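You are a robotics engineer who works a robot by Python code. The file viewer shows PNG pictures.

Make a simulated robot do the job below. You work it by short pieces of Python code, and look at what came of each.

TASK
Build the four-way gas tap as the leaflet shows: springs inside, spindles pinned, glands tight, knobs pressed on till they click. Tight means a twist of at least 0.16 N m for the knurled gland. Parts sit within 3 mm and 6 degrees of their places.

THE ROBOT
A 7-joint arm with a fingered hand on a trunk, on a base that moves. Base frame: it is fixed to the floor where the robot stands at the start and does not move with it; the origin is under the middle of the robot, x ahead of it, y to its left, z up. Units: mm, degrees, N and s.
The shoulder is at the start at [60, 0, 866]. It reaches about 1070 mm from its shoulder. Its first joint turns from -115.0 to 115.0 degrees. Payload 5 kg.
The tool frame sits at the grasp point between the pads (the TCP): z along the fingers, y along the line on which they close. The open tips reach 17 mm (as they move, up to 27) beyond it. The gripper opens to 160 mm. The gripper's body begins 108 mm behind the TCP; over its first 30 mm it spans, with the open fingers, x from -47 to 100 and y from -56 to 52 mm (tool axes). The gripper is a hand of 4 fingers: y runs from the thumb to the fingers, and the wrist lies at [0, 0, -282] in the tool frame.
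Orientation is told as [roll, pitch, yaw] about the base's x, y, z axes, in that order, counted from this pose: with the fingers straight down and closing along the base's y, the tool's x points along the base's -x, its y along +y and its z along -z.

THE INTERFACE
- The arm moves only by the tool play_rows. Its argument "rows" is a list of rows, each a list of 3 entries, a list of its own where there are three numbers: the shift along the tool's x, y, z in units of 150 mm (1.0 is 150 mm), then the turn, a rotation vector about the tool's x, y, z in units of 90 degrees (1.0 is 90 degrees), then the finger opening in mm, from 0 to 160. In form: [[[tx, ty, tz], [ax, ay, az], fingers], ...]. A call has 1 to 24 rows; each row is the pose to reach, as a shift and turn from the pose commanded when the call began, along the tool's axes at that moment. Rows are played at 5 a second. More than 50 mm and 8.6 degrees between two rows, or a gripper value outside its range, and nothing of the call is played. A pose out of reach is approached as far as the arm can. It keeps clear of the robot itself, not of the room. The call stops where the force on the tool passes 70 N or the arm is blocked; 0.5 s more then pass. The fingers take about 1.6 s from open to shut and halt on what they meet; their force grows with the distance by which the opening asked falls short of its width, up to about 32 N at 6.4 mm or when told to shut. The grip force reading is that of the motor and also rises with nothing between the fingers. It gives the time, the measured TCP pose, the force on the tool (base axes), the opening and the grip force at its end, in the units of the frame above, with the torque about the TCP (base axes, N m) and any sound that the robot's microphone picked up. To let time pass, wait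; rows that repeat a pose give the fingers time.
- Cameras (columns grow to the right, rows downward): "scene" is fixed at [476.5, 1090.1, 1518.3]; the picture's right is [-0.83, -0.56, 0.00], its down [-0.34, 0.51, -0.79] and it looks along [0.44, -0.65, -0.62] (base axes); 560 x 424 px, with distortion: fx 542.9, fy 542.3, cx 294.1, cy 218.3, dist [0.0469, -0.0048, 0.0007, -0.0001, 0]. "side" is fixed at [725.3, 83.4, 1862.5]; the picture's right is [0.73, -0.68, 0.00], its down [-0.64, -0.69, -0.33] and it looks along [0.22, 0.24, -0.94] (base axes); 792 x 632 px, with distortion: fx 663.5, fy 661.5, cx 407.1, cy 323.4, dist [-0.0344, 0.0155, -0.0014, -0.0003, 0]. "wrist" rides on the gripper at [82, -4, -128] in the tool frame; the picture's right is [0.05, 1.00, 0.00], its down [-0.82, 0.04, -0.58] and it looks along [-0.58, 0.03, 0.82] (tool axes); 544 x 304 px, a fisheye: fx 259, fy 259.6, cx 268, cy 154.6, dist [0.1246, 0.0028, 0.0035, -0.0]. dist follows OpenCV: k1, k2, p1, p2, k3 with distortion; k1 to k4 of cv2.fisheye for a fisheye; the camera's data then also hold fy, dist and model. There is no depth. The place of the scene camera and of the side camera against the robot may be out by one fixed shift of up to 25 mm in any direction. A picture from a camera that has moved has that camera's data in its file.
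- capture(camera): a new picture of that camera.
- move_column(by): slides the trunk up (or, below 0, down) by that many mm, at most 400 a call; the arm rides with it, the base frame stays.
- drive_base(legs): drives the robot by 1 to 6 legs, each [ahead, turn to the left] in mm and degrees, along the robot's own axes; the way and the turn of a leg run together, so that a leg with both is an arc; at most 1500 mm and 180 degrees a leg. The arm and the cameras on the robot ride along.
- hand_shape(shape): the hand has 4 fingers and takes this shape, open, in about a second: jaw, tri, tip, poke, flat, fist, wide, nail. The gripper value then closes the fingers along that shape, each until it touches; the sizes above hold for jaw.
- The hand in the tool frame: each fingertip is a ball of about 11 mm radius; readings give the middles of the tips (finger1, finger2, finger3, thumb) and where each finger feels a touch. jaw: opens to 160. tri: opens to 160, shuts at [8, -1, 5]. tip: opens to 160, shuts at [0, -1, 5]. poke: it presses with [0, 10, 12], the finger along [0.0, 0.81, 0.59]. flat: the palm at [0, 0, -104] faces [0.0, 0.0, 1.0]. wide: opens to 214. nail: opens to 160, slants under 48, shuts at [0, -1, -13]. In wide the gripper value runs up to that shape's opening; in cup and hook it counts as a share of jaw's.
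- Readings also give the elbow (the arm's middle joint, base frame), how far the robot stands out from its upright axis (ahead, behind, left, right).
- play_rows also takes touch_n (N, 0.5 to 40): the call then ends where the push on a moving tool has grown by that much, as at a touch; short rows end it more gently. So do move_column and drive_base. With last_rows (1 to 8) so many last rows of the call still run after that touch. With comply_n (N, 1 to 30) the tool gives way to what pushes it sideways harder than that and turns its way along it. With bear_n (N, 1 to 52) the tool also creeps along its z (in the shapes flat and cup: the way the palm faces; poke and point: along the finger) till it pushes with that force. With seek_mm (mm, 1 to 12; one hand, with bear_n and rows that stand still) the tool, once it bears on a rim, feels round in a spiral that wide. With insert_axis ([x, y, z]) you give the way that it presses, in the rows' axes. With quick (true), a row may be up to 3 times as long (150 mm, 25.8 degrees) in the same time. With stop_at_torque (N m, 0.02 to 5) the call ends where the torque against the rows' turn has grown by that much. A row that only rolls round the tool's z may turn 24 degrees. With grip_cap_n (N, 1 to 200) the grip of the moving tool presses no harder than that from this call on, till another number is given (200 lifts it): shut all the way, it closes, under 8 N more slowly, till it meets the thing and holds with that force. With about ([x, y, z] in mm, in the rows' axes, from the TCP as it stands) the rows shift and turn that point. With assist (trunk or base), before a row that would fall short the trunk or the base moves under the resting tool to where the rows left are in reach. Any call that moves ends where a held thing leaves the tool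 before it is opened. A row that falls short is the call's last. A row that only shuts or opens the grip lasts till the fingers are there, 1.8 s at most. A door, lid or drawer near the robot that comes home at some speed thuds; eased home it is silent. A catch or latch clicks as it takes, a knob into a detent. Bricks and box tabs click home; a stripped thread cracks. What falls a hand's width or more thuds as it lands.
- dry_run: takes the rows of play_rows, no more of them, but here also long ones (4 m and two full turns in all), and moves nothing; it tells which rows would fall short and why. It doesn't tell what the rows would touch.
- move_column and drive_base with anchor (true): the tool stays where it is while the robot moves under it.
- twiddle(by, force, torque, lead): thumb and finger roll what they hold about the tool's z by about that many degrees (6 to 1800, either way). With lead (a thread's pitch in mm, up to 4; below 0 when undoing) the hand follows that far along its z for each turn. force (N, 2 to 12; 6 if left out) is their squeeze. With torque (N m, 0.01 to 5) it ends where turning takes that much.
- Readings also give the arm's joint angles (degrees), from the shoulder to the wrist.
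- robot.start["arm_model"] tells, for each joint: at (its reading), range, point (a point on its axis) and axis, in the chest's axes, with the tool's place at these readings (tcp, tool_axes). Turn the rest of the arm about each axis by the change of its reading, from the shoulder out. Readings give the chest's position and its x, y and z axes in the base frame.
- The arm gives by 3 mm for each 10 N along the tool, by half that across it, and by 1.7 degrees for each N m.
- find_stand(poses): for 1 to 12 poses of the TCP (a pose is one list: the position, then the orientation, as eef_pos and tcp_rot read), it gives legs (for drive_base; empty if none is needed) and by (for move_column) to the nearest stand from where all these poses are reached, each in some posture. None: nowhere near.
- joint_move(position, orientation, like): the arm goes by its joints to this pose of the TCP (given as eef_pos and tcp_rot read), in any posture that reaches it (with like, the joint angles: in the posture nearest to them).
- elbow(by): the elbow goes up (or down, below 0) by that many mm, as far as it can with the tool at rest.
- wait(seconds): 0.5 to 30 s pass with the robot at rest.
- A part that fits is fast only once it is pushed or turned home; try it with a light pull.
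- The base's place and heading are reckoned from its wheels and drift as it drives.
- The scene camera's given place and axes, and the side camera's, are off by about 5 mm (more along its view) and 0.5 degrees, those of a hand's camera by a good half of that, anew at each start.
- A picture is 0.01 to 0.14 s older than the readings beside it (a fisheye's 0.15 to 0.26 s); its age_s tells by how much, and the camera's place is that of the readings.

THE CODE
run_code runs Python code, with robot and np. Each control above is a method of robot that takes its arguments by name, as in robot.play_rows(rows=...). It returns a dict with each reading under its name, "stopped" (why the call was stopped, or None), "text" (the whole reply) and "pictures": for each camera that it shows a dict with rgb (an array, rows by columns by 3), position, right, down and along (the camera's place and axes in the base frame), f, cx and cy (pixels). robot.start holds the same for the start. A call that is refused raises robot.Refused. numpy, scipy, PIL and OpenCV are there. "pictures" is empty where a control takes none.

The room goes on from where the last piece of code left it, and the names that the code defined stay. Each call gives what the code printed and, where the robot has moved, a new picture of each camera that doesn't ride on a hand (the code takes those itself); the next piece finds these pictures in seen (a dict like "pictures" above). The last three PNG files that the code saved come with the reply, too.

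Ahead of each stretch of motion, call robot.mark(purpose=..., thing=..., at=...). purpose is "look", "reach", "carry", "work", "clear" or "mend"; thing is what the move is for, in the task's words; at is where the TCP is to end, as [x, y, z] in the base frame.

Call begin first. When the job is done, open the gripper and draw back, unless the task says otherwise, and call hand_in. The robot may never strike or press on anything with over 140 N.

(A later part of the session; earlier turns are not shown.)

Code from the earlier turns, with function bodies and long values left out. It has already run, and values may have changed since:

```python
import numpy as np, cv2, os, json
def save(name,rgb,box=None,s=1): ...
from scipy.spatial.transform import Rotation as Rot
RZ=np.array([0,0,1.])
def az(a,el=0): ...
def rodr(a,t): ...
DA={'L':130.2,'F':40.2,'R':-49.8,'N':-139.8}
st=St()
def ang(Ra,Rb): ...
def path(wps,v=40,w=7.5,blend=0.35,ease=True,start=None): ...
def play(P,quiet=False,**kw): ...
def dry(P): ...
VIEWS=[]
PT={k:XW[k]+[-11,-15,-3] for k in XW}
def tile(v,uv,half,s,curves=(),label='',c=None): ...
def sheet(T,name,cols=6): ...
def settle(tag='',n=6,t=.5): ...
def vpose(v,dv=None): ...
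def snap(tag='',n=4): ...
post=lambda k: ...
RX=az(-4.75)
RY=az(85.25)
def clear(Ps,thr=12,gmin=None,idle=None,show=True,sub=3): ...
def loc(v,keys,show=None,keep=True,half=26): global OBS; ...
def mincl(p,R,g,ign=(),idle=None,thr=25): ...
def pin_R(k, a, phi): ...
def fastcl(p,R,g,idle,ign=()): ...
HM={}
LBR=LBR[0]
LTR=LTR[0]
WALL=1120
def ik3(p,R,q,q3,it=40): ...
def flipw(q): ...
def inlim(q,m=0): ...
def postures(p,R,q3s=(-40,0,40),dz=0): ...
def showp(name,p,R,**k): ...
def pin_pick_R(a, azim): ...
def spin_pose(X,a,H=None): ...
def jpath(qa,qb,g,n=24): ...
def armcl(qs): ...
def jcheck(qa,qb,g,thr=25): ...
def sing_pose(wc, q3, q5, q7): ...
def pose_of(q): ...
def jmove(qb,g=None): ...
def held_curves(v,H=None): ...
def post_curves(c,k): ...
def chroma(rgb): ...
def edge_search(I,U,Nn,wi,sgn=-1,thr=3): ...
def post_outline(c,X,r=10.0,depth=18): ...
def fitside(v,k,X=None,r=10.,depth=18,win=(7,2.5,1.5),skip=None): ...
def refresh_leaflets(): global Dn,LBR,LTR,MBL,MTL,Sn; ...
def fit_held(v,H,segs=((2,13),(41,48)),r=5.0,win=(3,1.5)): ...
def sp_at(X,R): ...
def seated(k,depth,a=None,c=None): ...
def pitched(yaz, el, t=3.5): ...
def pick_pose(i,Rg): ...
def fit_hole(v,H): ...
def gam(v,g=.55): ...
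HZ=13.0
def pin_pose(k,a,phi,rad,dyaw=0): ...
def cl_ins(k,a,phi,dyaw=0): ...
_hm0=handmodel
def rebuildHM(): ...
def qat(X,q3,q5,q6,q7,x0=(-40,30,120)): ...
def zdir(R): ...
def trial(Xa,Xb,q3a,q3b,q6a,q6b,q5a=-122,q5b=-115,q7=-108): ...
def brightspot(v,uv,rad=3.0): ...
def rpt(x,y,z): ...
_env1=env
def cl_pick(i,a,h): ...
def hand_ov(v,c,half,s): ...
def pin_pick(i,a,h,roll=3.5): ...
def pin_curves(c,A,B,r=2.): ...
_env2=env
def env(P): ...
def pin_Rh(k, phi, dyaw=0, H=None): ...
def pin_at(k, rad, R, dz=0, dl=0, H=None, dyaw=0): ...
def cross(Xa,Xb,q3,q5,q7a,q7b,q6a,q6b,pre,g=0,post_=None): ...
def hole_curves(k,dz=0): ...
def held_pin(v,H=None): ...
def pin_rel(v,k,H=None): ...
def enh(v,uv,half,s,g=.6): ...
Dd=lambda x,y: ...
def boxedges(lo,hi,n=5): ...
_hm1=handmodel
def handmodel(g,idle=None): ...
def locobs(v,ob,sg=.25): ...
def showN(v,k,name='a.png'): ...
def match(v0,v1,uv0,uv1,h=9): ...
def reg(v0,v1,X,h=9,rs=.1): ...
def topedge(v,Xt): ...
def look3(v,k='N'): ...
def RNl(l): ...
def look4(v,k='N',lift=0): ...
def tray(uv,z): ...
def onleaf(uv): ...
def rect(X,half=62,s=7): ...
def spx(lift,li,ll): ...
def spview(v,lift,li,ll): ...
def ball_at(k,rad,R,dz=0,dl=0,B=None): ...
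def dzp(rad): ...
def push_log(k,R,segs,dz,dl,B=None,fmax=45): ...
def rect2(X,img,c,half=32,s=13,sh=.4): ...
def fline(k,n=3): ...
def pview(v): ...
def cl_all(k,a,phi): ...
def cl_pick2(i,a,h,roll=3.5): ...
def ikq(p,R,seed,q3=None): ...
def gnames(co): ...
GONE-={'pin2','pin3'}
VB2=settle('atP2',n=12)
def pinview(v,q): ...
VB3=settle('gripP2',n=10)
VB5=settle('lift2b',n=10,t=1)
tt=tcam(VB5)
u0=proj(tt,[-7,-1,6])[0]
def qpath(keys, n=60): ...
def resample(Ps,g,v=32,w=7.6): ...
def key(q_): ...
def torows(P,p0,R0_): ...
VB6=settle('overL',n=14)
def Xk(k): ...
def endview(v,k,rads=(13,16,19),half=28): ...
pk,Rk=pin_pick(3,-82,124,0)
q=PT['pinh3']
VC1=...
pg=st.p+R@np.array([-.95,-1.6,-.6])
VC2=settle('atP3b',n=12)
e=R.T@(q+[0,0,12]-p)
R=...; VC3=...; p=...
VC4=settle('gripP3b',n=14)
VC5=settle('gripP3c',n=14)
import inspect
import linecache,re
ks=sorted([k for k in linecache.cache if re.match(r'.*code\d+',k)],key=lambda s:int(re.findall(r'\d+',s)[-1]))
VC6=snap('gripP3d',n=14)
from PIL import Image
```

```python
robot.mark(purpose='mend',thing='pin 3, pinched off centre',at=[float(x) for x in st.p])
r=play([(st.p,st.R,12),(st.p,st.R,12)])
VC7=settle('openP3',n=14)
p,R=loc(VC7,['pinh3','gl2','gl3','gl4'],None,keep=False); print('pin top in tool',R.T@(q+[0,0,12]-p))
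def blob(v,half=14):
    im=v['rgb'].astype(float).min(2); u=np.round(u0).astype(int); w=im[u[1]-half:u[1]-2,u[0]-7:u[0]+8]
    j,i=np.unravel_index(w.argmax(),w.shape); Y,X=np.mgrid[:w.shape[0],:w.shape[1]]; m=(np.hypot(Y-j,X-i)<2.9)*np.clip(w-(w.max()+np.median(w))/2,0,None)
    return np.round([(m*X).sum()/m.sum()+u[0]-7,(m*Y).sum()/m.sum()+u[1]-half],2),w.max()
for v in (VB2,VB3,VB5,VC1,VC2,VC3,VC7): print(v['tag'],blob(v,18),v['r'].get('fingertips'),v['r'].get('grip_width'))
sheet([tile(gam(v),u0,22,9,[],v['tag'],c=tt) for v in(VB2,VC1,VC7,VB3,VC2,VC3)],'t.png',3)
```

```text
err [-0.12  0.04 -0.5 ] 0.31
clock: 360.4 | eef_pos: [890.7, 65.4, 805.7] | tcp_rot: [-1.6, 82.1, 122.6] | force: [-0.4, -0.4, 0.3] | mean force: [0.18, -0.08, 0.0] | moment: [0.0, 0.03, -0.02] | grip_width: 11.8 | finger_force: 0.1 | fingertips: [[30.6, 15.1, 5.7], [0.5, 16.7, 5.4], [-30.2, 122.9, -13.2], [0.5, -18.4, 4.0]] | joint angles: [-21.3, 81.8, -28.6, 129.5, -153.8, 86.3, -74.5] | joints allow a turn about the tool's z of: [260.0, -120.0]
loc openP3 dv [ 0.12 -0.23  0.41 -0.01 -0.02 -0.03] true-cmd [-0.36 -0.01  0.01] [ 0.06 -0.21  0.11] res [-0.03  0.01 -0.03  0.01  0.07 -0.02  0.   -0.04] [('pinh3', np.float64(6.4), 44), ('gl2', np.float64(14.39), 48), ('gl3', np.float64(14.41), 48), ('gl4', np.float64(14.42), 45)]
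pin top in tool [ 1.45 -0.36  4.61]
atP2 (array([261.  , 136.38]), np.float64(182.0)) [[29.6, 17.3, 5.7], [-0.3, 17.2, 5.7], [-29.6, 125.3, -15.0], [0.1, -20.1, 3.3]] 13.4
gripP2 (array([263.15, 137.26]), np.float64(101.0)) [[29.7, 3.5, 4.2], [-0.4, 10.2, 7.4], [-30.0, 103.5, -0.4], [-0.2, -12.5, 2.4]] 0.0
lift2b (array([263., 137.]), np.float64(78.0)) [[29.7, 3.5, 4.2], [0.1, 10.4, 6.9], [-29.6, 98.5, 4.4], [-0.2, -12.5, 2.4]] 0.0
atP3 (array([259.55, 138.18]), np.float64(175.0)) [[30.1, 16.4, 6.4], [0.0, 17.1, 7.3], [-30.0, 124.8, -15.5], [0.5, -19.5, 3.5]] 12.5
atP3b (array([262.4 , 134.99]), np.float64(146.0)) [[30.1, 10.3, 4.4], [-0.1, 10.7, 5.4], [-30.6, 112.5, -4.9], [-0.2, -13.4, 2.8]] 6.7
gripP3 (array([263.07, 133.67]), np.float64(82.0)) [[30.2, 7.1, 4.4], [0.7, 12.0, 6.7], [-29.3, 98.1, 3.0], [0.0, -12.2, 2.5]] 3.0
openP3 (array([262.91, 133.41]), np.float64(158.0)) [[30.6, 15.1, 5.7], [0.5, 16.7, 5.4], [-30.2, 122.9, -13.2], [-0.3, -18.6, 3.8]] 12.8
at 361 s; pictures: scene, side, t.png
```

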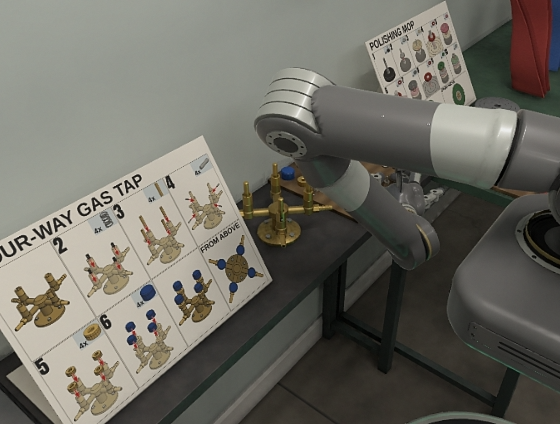

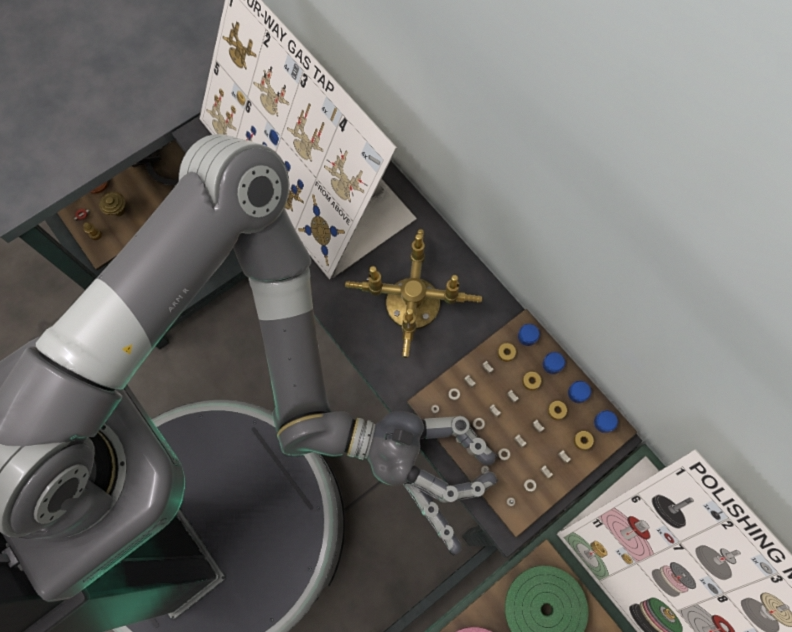

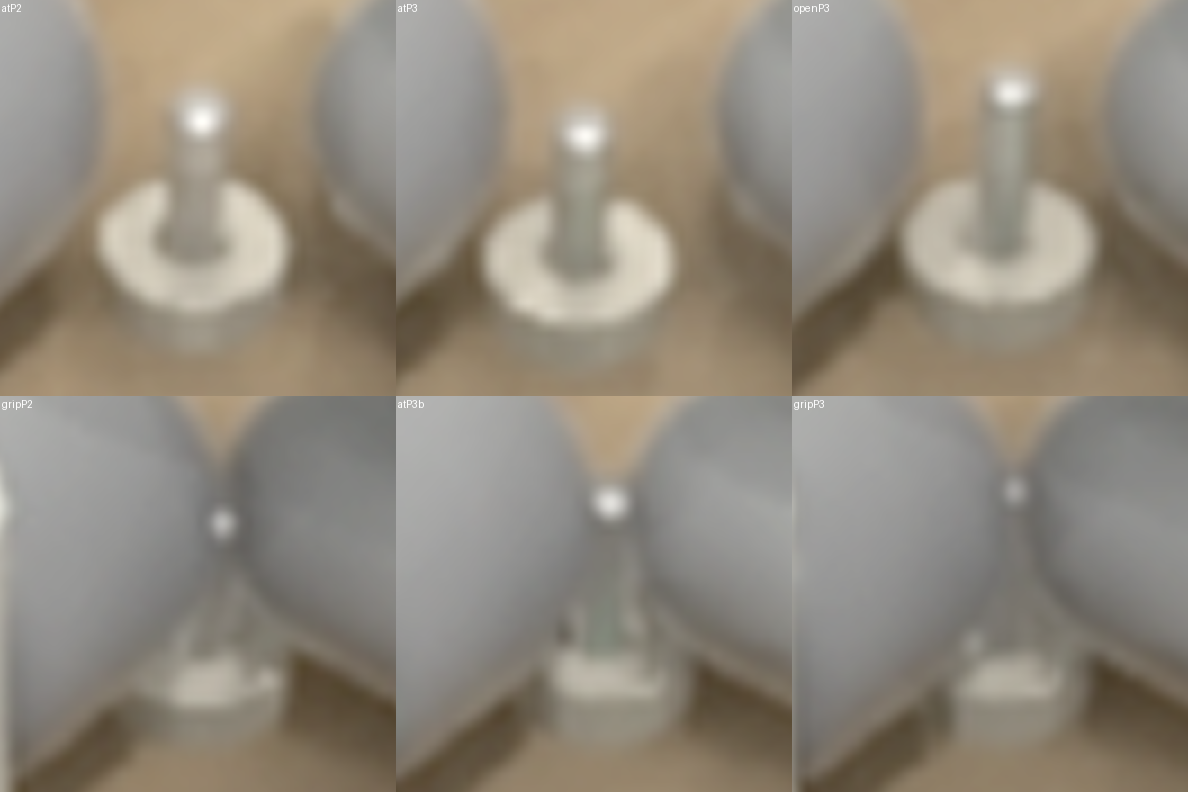

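```python
R=st.R; fw=R[:,2].copy(); fw[2]=0; fw/=np.linalg.norm(fw)
pg=st.p+fw*2.2+R[:,1]*.9+np.array([0,0,.2])
print(mincl(pg,R,12,idle=[125]),mincl(pg,R,3,idle=[90]))
r=play([(st.p+(pg-st.p)*.6,R,12),(pg,R,12)])
VC8=settle('atP3c',n=14)
p,R=loc(VC8,['pinh3','gl2','gl3','gl4'],None,keep=False); print('pin top in tool',R.T@(q+[0,0,12]-p))
for v in (VB2,VC8): print(v['tag'],blob(v,18),v['r'].get('fingertips'),v['r'].get('grip_width'), vpose(v)[1].T@((PT['pinh2'] if v is VB2 else q)+[0,0,12]-vpose(v)[0]))
sheet([tile(gam(v),u0,22,9,[],v['tag'],c=tt) for v in(VB2,VC7,VC8)],'t.png',3)
```

```text
[('thumb-cup2', 1.8), ('tipT-cup3', 4.3), ('tipT-pin3', 4.3)] [('tipT-pin3', -0.2), ('tipF-pin3', 0.4), ('thumb-cup2', 1.4)]
err [ 0.19  0.76 -0.2 ] 0.39
clock: 361.7 | eef_pos: [891.5, 63.8, 806.2] | tcp_rot: [-1.9, 82.0, 122.4] | force: [-0.1, 0.1, -0.1] | moment: [0.0, -0.03, 0.02] | grip_width: 12.9 | finger_force: 0.1 | fingertips: [[29.7, 17.4, 6.3], [0.5, 16.7, 5.4], [-30.2, 122.9, -13.2], [-0.3, -18.6, 3.8]] | joint angles: [-20.4, 81.2, -28.5, 129.5, -154.7, 87.0, -75.2] | joints allow a turn about the tool's z of: [260.0, -120.0]
loc atP3c dv [ 0.02 -1.13  1.42 -0.01 -0.03 -0.02] true-cmd [0.24 0.09 0.43] [ 0.07 -0.25  0.13] res [ 0.   -0.   -0.    0.01  0.04 -0.05 -0.02 -0.  ] [('pinh3', np.float64(6.31), 44), ('gl2', np.float64(14.42), 48), ('gl3', np.float64(14.4), 48), ('gl4', np.float64(14.29), 45)]
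pin top in tool [ 0.49 -0.71  2.26]
atP2 (array([261.  , 136.38]), np.float64(182.0)) [[29.6, 17.3, 5.7], [-0.3, 17.2, 5.7], [-29.6, 125.3, -15.0], [0.1, -20.1, 3.3]] 13.4 [ 1.15 -1.12  4.52]
atP3c (array([262.03, 136.75]), np.float64(187.0)) [[29.7, 17.4, 6.3], [0.5, 16.7, 5.4], [-30.2, 122.9, -13.2], [-0.3, -18.6, 3.8]] 12.9 [ 0.49 -0.71  2.26]
at 362 s; pictures: scene, side, t.png
```

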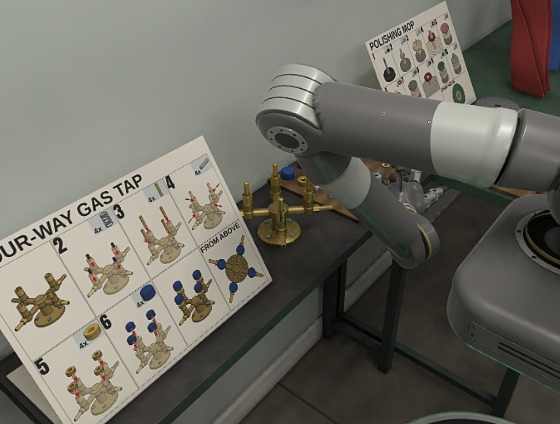

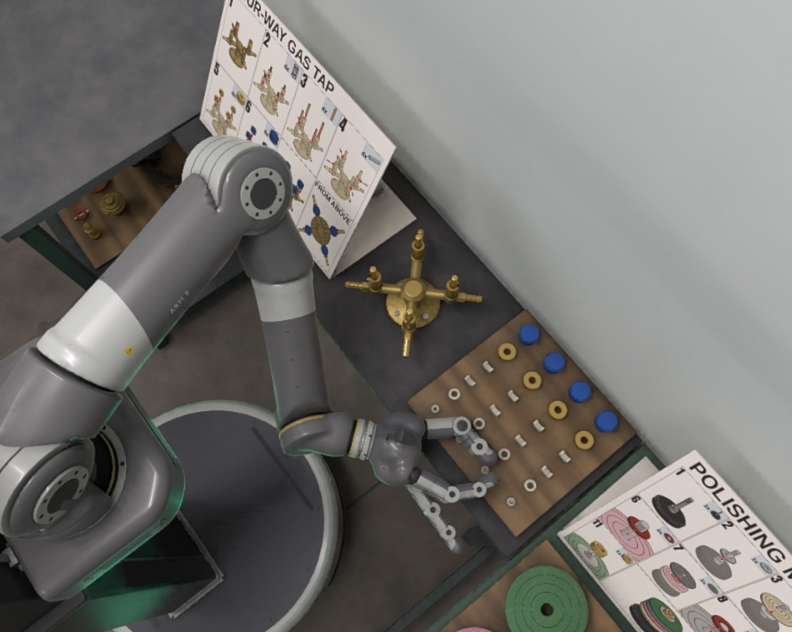

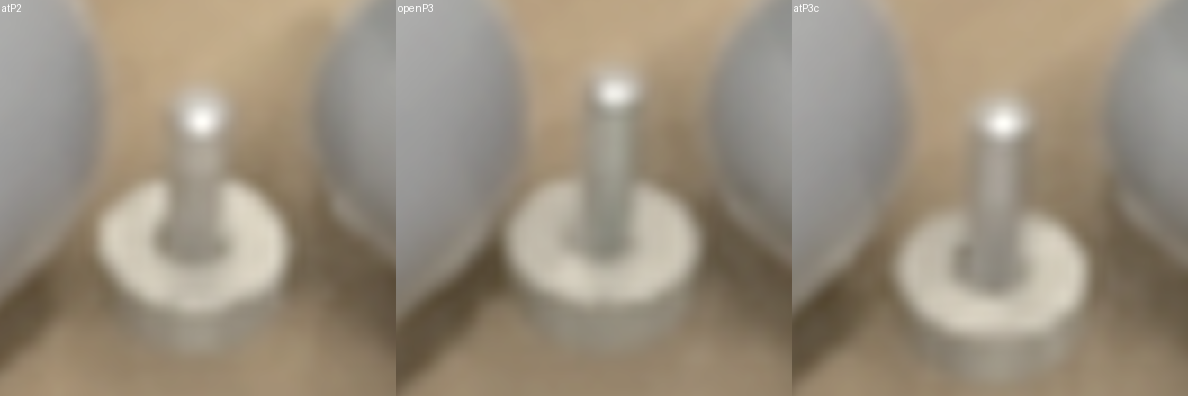

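```python
pg=st.p+[0,0,-.45]+st.R[:,1]*.3
r=play([(pg,st.R,12),(pg,st.R,0),(pg,st.R,0)],grip_cap_n=7.5)
VC9=settle('gripP3e',n=14)
p,R=loc(VC9,['pinh3','gl2','gl3','gl4'],None,keep=False); print('pin top in tool',R.T@(q+[0,0,12]-p))
for v in (VB3,VC9): print(v['tag'],blob(v,18),v['r'].get('fingertips'),v['r'].get('grip_width'),v['r'].get('touch'))
sheet([tile(gam(v),u0,22,9,[],v['tag'],c=tt) for v in(VB3,VC8,VC9)],'t.png',3)
```

```text
err [0.44 0.33 0.75] 0.28
clock: 363.7 | eef_pos: [891.5, 63.2, 806.7] | tcp_rot: [-1.8, 82.1, 122.3] | force: [1.7, 0.9, 0.7] | mean force: [0.4, 0.41, 0.25] | moment: [0.04, 0.0, -0.04] | grip_width: 0.1 | finger_force: 7.9 | fingertips: [[30.6, 6.1, 4.3], [-0.3, 11.1, 6.8], [-30.3, 113.6, -6.1], [-0.4, -12.7, 4.9]] | touch: [-, [1.7, 2.6, 4.0], -, [-1.2, -1.6, 4.1]] | joint angles: [-20.4, 81.5, -28.4, 129.4, -154.7, 87.0, -75.1] | joints allow a turn about the tool's z of: [260.0, -120.0]
loc gripP3e dv [ 0.99 -0.85 -0.56 -0.02  0.14 -0.11] true-cmd [ 0.9  -0.11 -0.04] [ 0.08 -0.13  0.11] res [-0.14 -0.1  -0.09  0.15  0.15  0.01  0.27 -0.02] [('pinh3', np.float64(5.49), 25), ('gl2', np.float64(14.31), 48), ('gl3', np.float64(14.29), 48), ('gl4', np.float64(14.28), 45)]
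pin top in tool [ 1.34 -0.58  1.6 ]
gripP2 (array([263.15, 137.26]), np.float64(101.0)) [[29.7, 3.5, 4.2], [-0.4, 10.2, 7.4], [-30.0, 103.5, -0.4], [-0.2, -12.5, 2.4]] 0.0 None
gripP3e (array([263.66, 136.51]), np.float64(102.0)) [[29.9, 6.4, 3.7], [-0.3, 11.1, 6.8], [-29.5, 103.8, -0.4], [-0.4, -12.7, 4.9]] 0.1 None
at 364 s; pictures: scene, side, t.png
```

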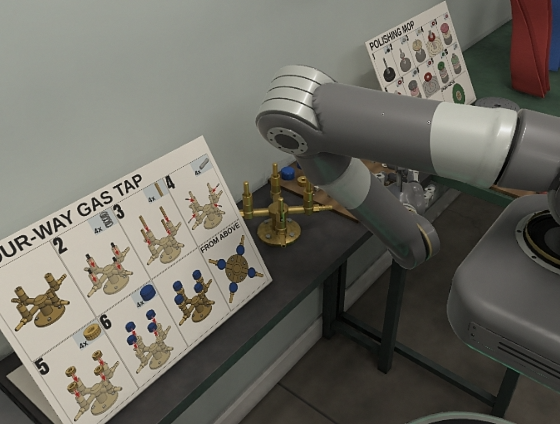

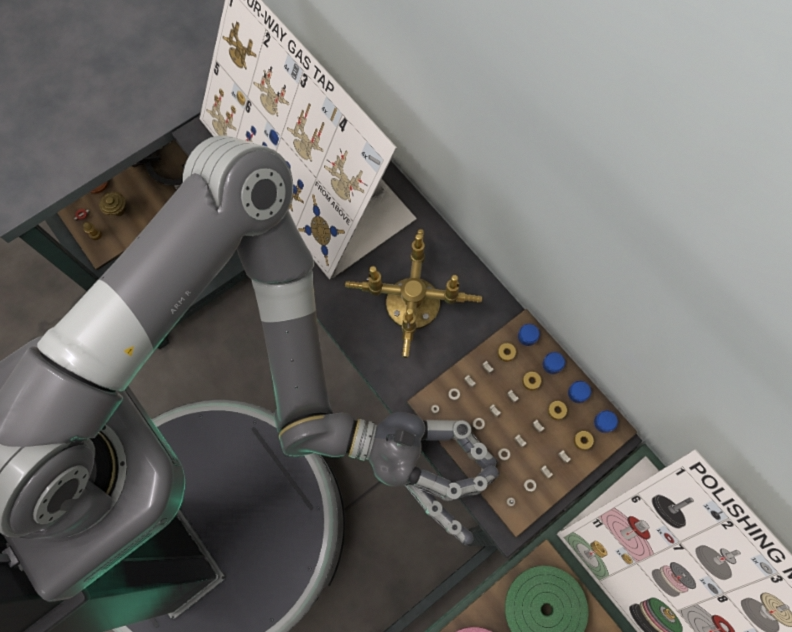

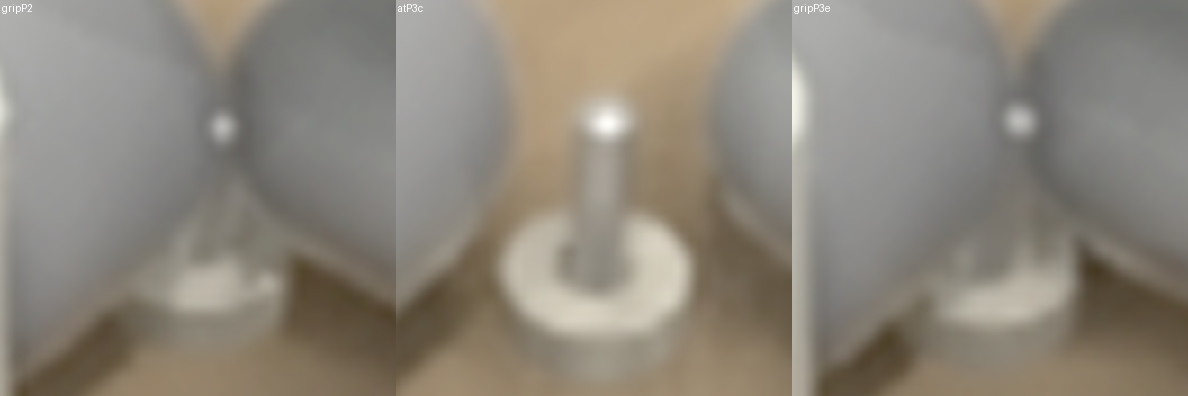

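```python
robot.mark(purpose='carry',thing='pin 3',at=[float(x) for x in post('F')-[0,0,HZ]+az(DA['F'])*17])
r=play([(st.p+[0,0,1.5],st.R,0),(st.p+[0,0,3.6],st.R,0)],quiet=True)
VC10=settle('lift3a',n=14,t=1); print(st.r['touch'],st.r['fingertips'],st.r['finger_force'],st.r['grip_width'])
for v in (VB5,VC9,VC10): print(v['tag'],blob(v,18))
sheet([tile(gam(v),u0,22,9,[],v['tag'],c=tt) for v in(VB5,VC9,VC10)],'t.png',3)
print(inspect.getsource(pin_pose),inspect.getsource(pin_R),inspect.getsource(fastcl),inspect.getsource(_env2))
```

```text
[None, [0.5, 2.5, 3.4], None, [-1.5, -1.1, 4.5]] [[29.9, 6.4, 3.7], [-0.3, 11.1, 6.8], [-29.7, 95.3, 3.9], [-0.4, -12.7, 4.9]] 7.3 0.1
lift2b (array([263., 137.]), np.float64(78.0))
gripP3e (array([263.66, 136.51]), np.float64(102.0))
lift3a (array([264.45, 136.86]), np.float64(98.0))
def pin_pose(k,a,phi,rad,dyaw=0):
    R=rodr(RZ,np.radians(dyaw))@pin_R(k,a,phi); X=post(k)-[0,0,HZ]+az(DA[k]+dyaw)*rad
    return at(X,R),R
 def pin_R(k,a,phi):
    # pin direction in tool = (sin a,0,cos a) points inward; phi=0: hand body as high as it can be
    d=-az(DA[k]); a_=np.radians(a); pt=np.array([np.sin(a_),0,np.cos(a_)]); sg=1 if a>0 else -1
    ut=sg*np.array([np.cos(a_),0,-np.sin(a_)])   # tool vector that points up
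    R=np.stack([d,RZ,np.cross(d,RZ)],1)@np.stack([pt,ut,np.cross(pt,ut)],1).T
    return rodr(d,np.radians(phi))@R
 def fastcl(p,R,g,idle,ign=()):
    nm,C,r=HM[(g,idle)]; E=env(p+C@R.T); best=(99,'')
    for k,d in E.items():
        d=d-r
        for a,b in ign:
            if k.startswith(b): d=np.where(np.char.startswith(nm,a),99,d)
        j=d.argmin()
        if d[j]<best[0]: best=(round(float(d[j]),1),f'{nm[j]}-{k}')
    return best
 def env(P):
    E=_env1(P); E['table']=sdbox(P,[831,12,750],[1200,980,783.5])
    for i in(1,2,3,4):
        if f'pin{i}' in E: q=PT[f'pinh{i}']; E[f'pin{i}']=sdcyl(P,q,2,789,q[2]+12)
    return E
at 366 s; pictures: scene, side, t.png
```

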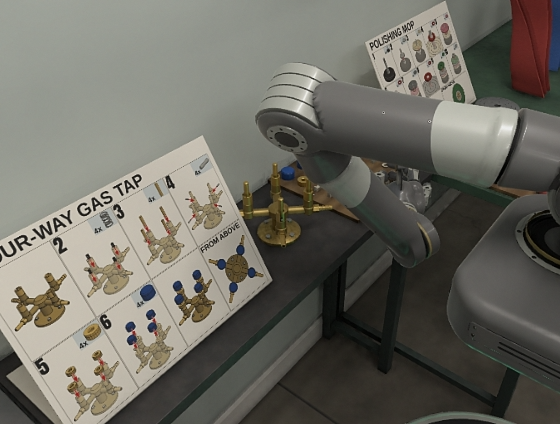

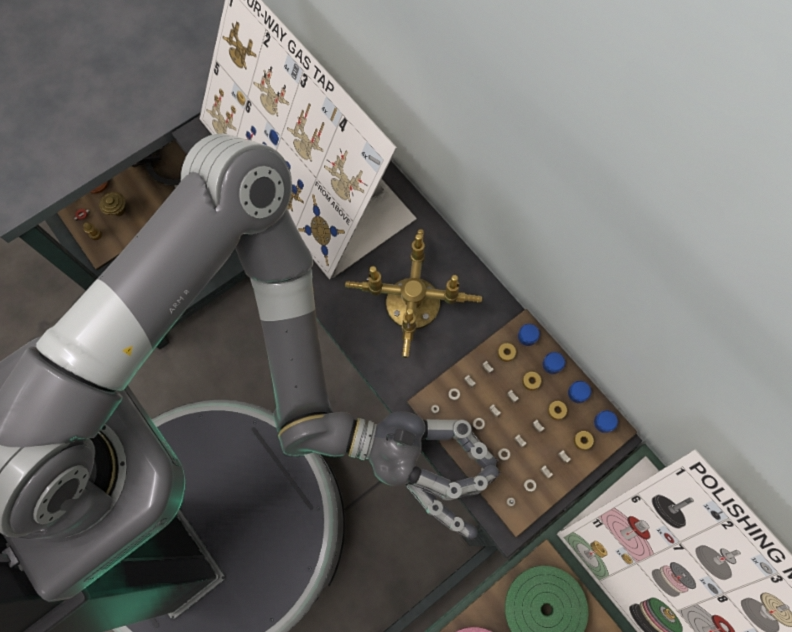

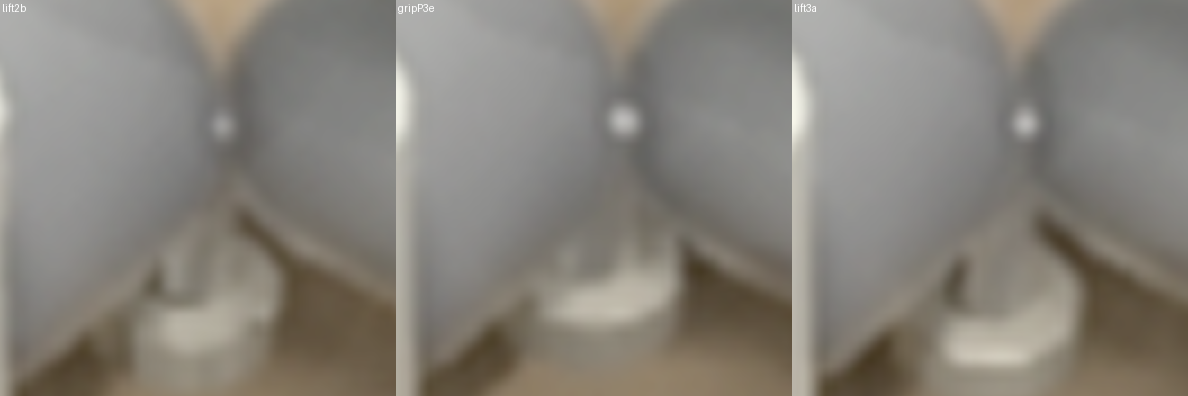

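```python
GONE.add('pin3')
qc=np.array(st.r['joint angles'],float); print(qc)
dF=az(DA['F']); tF=np.cross(RZ,dF)
pF,RF=pin_pose('F',-91,0,28); print(pF,zdir(RF),mincl(pF,RF,3,idle=[90]))
pF1=pF+[0,0,44]-dF*4-RX*6; RF1=rodr(RY,np.radians(-4))@RF; print(zdir(RF1),mincl(pF1,RF1,3,idle=[90]))
def stats(Q):
    Ps=[pose_of(q_) for q_ in Q]; return 'rot',round(sum(ang(a[1],b[1]) for a,b in zip(Ps,Ps[1:]))),'len',round(sum(np.linalg.norm(a[0]-b[0]) for a,b in zip(Ps,Ps[1:])))
print('direct',ang(st.R,RF1))
qFb,e=ikq(pF1,RF1,[-32,49,-40,93,18,62,8],-38); print(np.round(qFb),e)
qFa,e=ikq(pF1,RF1,[-32,49,-40,93,-128,-62,-138],-38); print(np.round(qFa),e)
for mids in ([((870,170,905),-30,-100,55,-66),((950,300,950),-34,-30,42,-30)],[((900,150,900),-30,-110,48,-80),((980,290,950),-34,-35,38,-40)],[((900,150,900),-30,-115,45,-90),((980,290,950),-34,-45,32,-60)]):
    Q=qpath([(st.p+[0,0,6],qc[2],*qc[4:]),(st.p+[-4,4,40],-29,-145,78,-77)]+mids+[key(qFb)])
    print(stats(Q),[zdir(pose_of(q_)[1]).tolist() for q_ in Q[::8]])
```

```text
[ -20.5   80.9  -28.7  129.8 -154.8   86.8  -75.1]
[1074.8   402.    876.23] [220.  89.] [('cam-wall', 6.7), ('tipT-postF', 9.3), ('tipF-postF', 9.6)]
[184.  85.] [('thumb-leaflet', 5.3), ('tipF-postF', 5.4), ('tipT-postF', 9.4)]
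direct 115.89614147937206
[-32.  40. -38.  99.  18.  55.  10.] 2.42291221730457e-07
[ -32.   40.  -38.   99. -132.  -55. -140.] 2.6622020418785667e-07
('rot', 265, 'len', 477) [[124.0, 8.0], [110.0, 10.0], [102.0, 17.0], [95.0, 30.0], [93.0, 47.0], [98.0, 61.0], [105.0, 73.0], [131.0, 83.0]]
('rot', 272, 'len', 450) [[124.0, 8.0], [109.0, 15.0], [104.0, 29.0], [101.0, 38.0], [102.0, 49.0], [106.0, 60.0], [111.0, 70.0], [132.0, 82.0]]
('rot', 281, 'len', 451) [[124.0, 8.0], [109.0, 18.0], [107.0, 34.0], [108.0, 44.0], [112.0, 53.0], [117.0, 61.0], [119.0, 70.0], [136.0, 82.0]]
at 366 s; pictures: none, as the robot has not moved
```

```python
qu,e=ikq(st.p+[-3,3,40],rodr(st.R[:,1],np.radians(0))@st.R,qc,-29); print(np.round(qu),e)
for dz,back,tl in((44,4,4),(60,8,6),(80,20,8)):
    pF1=pF+[0,0,dz]-RX*back-RY*3; RF1=rodr(RY,np.radians(-tl))@RF
    for q3 in(-38,-28):
        qFa,e=ikq(pF1,RF1,[-32,49,-40,93,-128,-62,-138],q3); print(dz,np.round(qFa),zdir(RF1))
        jcheck(qu,qFa,3,thr=20)
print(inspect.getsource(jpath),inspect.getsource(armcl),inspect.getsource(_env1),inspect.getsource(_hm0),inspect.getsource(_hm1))
```

```text
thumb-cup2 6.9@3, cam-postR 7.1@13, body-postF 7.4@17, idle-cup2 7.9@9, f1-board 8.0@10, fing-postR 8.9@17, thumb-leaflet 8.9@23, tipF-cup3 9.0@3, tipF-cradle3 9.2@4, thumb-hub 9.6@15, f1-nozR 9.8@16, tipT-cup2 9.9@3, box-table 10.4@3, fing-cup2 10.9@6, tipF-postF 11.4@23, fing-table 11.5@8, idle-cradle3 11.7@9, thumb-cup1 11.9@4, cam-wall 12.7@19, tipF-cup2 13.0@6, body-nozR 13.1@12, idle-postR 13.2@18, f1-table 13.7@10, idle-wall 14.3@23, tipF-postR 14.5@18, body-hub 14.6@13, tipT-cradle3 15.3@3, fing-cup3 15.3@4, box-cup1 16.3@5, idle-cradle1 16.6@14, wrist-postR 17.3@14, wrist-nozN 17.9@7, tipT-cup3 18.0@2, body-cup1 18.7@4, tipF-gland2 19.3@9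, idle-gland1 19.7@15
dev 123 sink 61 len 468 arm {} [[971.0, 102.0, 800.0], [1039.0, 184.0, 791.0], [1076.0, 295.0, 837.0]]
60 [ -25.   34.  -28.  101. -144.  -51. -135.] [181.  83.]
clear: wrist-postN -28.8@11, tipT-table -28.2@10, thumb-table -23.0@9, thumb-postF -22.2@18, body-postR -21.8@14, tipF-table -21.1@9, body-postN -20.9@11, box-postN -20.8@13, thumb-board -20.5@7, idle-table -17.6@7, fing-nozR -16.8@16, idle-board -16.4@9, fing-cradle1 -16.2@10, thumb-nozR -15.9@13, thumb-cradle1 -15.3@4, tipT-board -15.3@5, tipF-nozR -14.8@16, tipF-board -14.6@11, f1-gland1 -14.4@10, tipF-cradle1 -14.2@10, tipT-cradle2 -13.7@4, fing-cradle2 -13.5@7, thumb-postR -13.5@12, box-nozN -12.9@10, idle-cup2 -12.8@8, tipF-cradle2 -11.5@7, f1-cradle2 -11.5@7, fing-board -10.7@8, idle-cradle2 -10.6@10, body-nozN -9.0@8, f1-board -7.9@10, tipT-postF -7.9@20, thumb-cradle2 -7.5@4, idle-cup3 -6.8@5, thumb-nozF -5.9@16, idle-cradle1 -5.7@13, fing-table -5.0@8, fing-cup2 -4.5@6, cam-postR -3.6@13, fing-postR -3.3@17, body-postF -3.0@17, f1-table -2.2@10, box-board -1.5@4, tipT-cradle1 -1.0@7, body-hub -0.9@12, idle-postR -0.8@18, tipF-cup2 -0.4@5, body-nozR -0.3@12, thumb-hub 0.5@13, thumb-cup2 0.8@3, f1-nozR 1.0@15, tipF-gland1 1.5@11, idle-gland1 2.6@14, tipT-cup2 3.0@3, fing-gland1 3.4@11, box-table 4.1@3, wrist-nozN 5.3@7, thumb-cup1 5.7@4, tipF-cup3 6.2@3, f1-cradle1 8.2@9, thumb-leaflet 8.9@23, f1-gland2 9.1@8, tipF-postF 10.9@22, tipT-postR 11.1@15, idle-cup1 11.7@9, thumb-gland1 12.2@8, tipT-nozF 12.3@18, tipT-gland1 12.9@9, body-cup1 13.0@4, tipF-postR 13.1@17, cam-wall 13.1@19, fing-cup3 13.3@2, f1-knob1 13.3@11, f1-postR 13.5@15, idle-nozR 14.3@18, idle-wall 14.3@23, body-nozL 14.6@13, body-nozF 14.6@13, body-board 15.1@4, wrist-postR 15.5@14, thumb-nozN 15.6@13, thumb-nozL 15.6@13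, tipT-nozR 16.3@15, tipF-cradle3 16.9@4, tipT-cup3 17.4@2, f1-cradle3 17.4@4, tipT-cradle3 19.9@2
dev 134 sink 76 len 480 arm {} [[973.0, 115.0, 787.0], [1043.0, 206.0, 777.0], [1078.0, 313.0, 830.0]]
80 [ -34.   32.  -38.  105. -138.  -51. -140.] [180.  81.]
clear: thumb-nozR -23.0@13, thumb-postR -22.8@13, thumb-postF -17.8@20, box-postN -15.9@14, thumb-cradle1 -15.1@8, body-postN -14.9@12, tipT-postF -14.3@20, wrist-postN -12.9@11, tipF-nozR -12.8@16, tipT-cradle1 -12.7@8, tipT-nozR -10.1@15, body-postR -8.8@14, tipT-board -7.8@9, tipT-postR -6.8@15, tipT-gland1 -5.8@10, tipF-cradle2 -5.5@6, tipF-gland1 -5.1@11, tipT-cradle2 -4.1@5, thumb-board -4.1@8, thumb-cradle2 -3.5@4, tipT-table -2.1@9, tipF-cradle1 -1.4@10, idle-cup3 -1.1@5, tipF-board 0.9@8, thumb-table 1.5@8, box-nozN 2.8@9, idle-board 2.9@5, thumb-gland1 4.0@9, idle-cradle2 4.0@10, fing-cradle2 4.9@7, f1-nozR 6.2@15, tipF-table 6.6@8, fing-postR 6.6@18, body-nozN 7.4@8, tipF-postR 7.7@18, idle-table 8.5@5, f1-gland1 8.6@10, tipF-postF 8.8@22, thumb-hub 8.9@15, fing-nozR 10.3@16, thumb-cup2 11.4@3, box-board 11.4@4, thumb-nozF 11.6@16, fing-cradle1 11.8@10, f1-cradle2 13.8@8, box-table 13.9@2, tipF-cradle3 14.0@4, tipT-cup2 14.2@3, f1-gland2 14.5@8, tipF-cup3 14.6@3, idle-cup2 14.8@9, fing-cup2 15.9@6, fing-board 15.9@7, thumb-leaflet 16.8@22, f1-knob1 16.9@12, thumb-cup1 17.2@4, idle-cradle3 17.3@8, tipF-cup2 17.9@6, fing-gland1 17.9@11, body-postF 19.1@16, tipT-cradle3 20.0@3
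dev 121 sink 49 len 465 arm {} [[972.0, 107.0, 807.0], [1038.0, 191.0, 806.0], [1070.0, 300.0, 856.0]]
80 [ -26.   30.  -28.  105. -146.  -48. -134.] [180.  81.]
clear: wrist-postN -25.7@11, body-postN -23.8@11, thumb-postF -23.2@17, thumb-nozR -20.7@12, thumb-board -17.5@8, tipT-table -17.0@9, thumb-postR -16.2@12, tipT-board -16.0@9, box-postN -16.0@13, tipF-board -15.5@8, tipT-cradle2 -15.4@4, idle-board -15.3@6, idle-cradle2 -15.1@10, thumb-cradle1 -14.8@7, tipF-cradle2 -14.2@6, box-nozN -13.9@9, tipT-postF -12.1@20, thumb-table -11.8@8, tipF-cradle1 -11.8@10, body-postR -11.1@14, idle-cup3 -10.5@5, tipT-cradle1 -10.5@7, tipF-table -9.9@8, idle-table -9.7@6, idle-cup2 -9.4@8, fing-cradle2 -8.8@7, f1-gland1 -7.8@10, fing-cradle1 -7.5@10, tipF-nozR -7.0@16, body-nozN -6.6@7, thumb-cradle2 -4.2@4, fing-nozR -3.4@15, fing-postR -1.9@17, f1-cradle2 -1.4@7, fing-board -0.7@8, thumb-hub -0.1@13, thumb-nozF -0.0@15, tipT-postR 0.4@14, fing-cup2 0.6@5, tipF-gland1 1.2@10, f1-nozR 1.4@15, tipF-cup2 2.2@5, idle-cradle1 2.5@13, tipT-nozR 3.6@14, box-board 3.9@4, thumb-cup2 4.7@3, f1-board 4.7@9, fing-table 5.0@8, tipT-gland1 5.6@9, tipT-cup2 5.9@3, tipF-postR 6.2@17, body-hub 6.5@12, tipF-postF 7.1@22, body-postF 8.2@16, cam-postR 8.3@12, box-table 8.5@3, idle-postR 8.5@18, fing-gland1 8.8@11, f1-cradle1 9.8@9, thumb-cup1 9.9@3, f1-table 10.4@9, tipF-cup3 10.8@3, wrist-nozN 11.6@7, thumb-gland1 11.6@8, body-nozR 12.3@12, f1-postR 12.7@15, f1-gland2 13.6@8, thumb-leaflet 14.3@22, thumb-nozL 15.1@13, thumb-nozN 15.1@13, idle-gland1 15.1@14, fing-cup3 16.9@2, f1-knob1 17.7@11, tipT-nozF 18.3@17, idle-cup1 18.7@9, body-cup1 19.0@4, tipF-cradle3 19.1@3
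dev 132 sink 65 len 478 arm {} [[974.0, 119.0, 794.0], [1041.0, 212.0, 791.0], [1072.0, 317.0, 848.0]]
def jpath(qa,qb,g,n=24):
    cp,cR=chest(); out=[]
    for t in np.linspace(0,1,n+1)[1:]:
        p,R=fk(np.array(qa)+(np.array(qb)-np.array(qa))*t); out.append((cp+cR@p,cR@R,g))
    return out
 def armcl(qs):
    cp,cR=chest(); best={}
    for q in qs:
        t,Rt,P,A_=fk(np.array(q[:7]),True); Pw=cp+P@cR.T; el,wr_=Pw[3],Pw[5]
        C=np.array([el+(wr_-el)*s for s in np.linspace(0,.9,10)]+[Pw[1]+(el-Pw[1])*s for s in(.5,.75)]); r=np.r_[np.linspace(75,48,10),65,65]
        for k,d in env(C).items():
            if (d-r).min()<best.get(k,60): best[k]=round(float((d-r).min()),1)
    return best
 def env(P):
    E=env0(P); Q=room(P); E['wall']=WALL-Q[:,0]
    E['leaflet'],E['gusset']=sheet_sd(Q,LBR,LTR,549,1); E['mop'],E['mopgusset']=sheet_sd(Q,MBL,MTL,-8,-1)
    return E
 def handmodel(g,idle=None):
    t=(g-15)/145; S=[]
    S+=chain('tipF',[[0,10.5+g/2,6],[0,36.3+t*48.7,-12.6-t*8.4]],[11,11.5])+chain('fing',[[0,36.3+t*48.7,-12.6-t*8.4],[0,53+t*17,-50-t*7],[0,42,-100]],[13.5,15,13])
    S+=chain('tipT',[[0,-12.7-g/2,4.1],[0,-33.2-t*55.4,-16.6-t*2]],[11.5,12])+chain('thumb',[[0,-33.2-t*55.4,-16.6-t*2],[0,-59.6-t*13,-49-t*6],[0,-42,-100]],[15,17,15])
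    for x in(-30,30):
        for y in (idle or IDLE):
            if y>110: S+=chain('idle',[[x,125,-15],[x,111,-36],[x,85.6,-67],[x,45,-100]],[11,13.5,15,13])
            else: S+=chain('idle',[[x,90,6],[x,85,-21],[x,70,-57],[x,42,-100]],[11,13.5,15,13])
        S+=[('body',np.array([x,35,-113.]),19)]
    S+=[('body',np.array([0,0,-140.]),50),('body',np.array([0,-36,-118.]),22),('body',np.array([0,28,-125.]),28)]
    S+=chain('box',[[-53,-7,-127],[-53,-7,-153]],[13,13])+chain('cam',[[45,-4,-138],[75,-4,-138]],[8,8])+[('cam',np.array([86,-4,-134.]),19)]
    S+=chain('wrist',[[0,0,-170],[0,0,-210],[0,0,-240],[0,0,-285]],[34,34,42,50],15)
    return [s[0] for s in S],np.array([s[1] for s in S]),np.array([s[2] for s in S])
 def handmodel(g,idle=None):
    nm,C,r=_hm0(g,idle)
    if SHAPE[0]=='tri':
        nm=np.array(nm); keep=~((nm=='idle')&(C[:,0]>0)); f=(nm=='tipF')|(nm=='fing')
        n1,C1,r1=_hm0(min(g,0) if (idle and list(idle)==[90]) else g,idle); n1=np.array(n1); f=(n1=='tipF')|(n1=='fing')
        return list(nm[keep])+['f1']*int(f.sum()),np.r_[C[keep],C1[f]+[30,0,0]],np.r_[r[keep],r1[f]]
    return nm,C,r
at 366 s; pictures: none, as the robot has not moved
```

```python
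pF1=pF+[0,0,46]-RX*4-RY*3; RF1=rodr(RY,np.radians(-4))@RF
qFa,e=ikq(pF1,RF1,[-32,49,-40,93,-128,-62,-138],-38)
def pclear(Q,thr=25,idle=[90],g=3):
    Ps=[(*pose_of(q_),g) for q_ in Q]; sp,sR=st.p,st.R; st.p,st.R=Ps[0][0],Ps[0][1]; o=clear(Ps,thr=thr,idle=idle,sub=1,show=False); st.p,st.R=sp,sR
    return [(a+'-'+b,float(m),i) for (a,b),(m,i) in o[:6]]
for XA,XB,a7,b7 in(((945,150,915),(1025,255,950),-96,-118),((945,150,925),(1030,265,960),-96,-120),((935,135,905),(1020,245,945),-92,-116)):
    qA=qat(XA,-31,-140,30,a7); qB=qat(XB,-35,-135,-30,b7)
    Q1=qpath([(st.p+[0,0,5],qc[2],*qc[4:]),(st.p+[2,6,38],-29,-151,74,-78),key(qA)])
    Q2=[qA+(qB-qA)*t for t in np.linspace(0,1,20)]
    Q3=qpath([key(qB),((1052,345,952),-37,-133,-46,-131),key(qFa)])
    print(np.round(qA),np.round(qB)); print(stats(Q1),stats(Q2),stats(Q3)); print(pclear(Q1[6:])); print(pclear(Q2)); print(pclear(Q3)); print(np.round([pose_of(q_)[0] for q_ in Q2[::4]]).tolist())
```

```text
[ -20.   30.  -31.  137. -140.   30.  -96.] [ -18.   26.  -35.  117. -135.  -30. -118.]
('rot', 40, 'len', 156) ('rot', 55, 'len', 147) ('rot', 54, 'len', 160)
[('box-table', 14.1, 0), ('idle-table', 14.5, 0), ('tipF-cup3', 23.8, 0), ('tipT-cup3', 24.5, 0)]
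[]
[('tipT-postF', 2.8, 53), ('thumb-leaflet', 4.8, 59), ('tipF-postF', 7.6, 56), ('body-leaflet', 17.7, 59), ('f1-wall', 17.9, 59), ('tipF-postR', 18.4, 19)]
[[945.0, 150.0, 915.0], [972.0, 172.0, 910.0], [994.0, 195.0, 912.0], [1010.0, 218.0, 920.0], [1021.0, 240.0, 935.0]]
[ -20.   28.  -31.  138. -140.   30.  -96.] [ -19.   24.  -35.  117. -135.  -30. -120.]
('rot', 40, 'len', 162) ('rot', 57, 'len', 157) ('rot', 51, 'len', 149)
[('box-table', 14.0, 0), ('idle-table', 14.4, 0), ('tipF-cup3', 23.6, 0), ('tipT-cup3', 24.2, 0)]
[]
[('tipT-postF', 2.1, 52), ('thumb-leaflet', 4.8, 59), ('tipF-postF', 7.3, 55), ('body-leaflet', 17.7, 59), ('f1-wall', 17.9, 59), ('cam-wall', 20.2, 59)]
[[945.0, 150.0, 925.0], [973.0, 174.0, 920.0], [997.0, 199.0, 922.0], [1015.0, 224.0, 931.0], [1026.0, 248.0, 945.0]]
[ -19.   32.  -31.  137. -140.   30.  -92.] [ -17.   26.  -35.  117. -135.  -30. -116.]
('rot', 39, 'len', 136) ('rot', 56, 'len', 155) ('rot', 57, 'len', 171)
[('box-table', 14.4, 0), ('idle-table', 14.8, 0), ('tipF-cup3', 24.2, 0), ('tipT-cup3', 24.8, 0)]
[]
[('tipT-postF', 2.9, 53), ('thumb-leaflet', 4.8, 59), ('tipF-postF', 7.6, 56), ('body-leaflet', 17.7, 59), ('f1-wall', 17.9, 59), ('tipF-postR', 18.0, 21)]
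[[935.0, 135.0, 905.0], [963.0, 157.0, 900.0], [986.0, 181.0, 903.0], [1004.0, 206.0, 913.0], [1015.0, 229.0, 929.0]]
at 366 s; pictures: none, as the robot has not moved
```

```python
from scipy.optimize import minimize
print(LBR,LTR,WALL,HM.keys())
def allcl(p,R,g=4,idle=90,tip=np.array([-15.5,-.2,4.5])):
    nm,C,r=HM[(g,idle)]; C=np.r_[C,[tip,tip*[.6,1,1]]]; r=np.r_[r,2,2]; nm=np.r_[nm,['pin','pin']]; E=env(p+C@R.T)
    return sorted([(round(float((d-r).min()),1),f'{nm[(d-r).argmin()]}-{k}') for k,d in E.items()])
def mk(x,dz):
    R=Rot.from_rotvec(np.radians(x[2]*RX+x[3]*RY+x[4]*RZ)).as_matrix()@RF; return pF+RX*x[0]+RY*x[1]+[0,0,dz],R
for dz in(0,12,25,40,52,65):
    f=lambda x: np.log(sum(np.exp(-np.minimum(c,16)/1.5) for c,n in allcl(*mk(x,dz))[:6]))*1.5+.012*(x**2).sum()
    s=minimize(f,np.array([1,-1,1,-1,1.]),method='Nelder-Mead',options=dict(maxfev=350,xatol=.2,fatol=.02,initial_simplex=np.r_[np.zeros((1,5)),np.diag([4,-4,4,-4,6.])])); print(dz,np.round(s.x,1),allcl(*mk(s.x,dz))[:5], allcl(*mk(np.zeros(5),dz))[:3])
```

```text
[930.49 475.15 784.93] [1079.78  461.65 1046.3 ] 1120 dict_keys([(4, 125), (4, 90), (12, 125), (12, 90), (18, 125), (18, 90), (34, 125), (34, 90), (44, 125), (44, 90), (9, 125), (9, 90), (24, 125), (24, 90)])
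0 [ 7.9  4.9  7.6 -8.3 -4.6] [(10.7, 'pin-postF'), (11.7, 'thumb-leaflet'), (11.8, 'f1-wall'), (18.3, 'tipT-nozF'), (33.0, 'idle-postR')] [(0.3, 'pin-postF'), (6.7, 'cam-wall'), (10.2, 'thumb-leaflet')]
12 [ 10.5   0.6   5.4 -11.   -2. ] [(10.8, 'pin-postF'), (10.9, 'f1-wall'), (11.2, 'thumb-leaflet'), (27.9, 'tipT-nozF'), (39.4, 'idle-postR')] [(0.3, 'pin-postF'), (6.2, 'thumb-leaflet'), (6.7, 'cam-wall')]
25 [ 5.4 -0.7  6.2 -8.5  5.2] [(10.7, 'pin-postF'), (11.5, 'f1-wall'), (11.9, 'thumb-leaflet'), (41.2, 'tipT-nozF'), (49.9, 'idle-postR')] [(2.9, 'thumb-leaflet'), (5.0, 'pin-postF'), (6.7, 'cam-wall')]
40 [  5.8   0.4   8.6 -11.2   5.7] [(12.1, 'pin-postF'), (12.9, 'thumb-leaflet'), (13.4, 'idle-wall'), (54.9, 'idle-postR'), (55.8, 'tipT-nozF')] [(1.4, 'thumb-leaflet'), (5.0, 'pin-postF'), (6.7, 'cam-wall')]
52 [ 4.   2.9  7.7 -9.2  7.5] [(12.0, 'pin-postF'), (12.3, 'thumb-leaflet'), (12.9, 'f1-wall'), (63.2, 'idle-postR'), (67.9, 'tipT-nozF')] [(1.5, 'thumb-leaflet'), (6.7, 'cam-wall'), (7.6, 'pin-postF')]
65 [-4.6 -3.4  3.6 -2.5  4.5] [(16.0, 'f1-wall'), (16.0, 'thumb-leaflet'), (16.5, 'pin-postF'), (54.1, 'idle-postR'), (68.6, 'cam-gusset')] [(3.2, 'thumb-leaflet'), (6.7, 'cam-wall'), (18.7, 'pin-postF')]
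at 366 s; pictures: none, as the robot has not moved
```

```python
pF1,RF1=mk(np.array([1,0,6,-6,6.]),54); print(allcl(pF1,RF1)[:4])
qFa,e=ikq(pF1,RF1,[-32,49,-40,93,-128,-62,-138],-38); print(np.round(qFa))
qA=qat((940,140,905),-31,-140,30,-94); qB=qat((1022,250,950),-35,-136,-30,-118)
Q1=qpath([(st.p+[0,0,6],qc[2],*qc[4:]),(st.p+[2,6,38],-29,-151,74,-78),key(qA)])
Q2=[qA+(qB-qA)*t for t in np.linspace(0,1,20)]
Q3=qpath([key(qB),((1056,345,960),-37,(qFa[4]-136)/2,qFa[5]*.7-9,qFa[6]*.7-35.4),key(qFa)])
print(pclear(Q1[6:])); print(pclear(Q2)); print(pclear(Q3)); print(armcl(list(Q1[::6])+Q2[::3]+list(Q3[::6])))
P1=[(st.p+[0,0,4],st.R,0)]+path([(*pose_of(q_),0) for q_ in Q1],v=26,w=7,blend=.01,start=(st.p+[0,0,4],st.R,0))
d=dry(P1); print(len(P1),d[:40])
ok=pclear(Q3)[0][1]>8 and not pclear(Q2) and 'every row' in d
if ok:
    r=play(P1); qn=np.array(r['joint angles'],float)
    o=jcheck(qn,qB,3,thr=30)
    if not r['stopped'] and (not o or o[0][1][0]>15) and np.abs(qn-qA).max()<20:
        r=jmove(qB)
        P3=path([(*pose_of(q_),0) for q_ in Q3[1:]],v=26,w=7,blend=.01); d=dry(P3); print(len(P3),d[:40])
        if not r['stopped'] and 'every row' in d and np.linalg.norm(st.p-pose_of(qB)[0])<4:
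            r=play(P3)
            VC11=settle('overF',n=14); save('w.png',gam(VC11,.8)['rgb'],s=2.5)
            sheet([tile(gam(v,.7),u0,22,14,[],v['tag'],c=tt) for v in (VC11,VB6)],'t.png',3)
```

```text
[(8.9, 'pin-postF'), (12.7, 'thumb-leaflet'), (13.2, 'f1-wall'), (59.1, 'idle-postR')]
[ -29.   39.  -38.   99. -124.  -58. -153.]
[('box-table', 14.6, 0), ('idle-table', 15.0, 0), ('tipF-cup3', 24.6, 0)]
[]
[('wrist-table', -62.3, 57), ('body-postL', -54.0, 32), ('wrist-nozL', -35.3, 38), ('wrist-leaflet', -33.7, 59), ('body-leaflet', -31.9, 59), ('cam-hub', -31.6, 29)]
{'table': -16.4, 'leaflet': 43.7, 'gusset': 43.6}
9 every row is in reach
fingertips at the
at 366 s; pictures: scene, side
```

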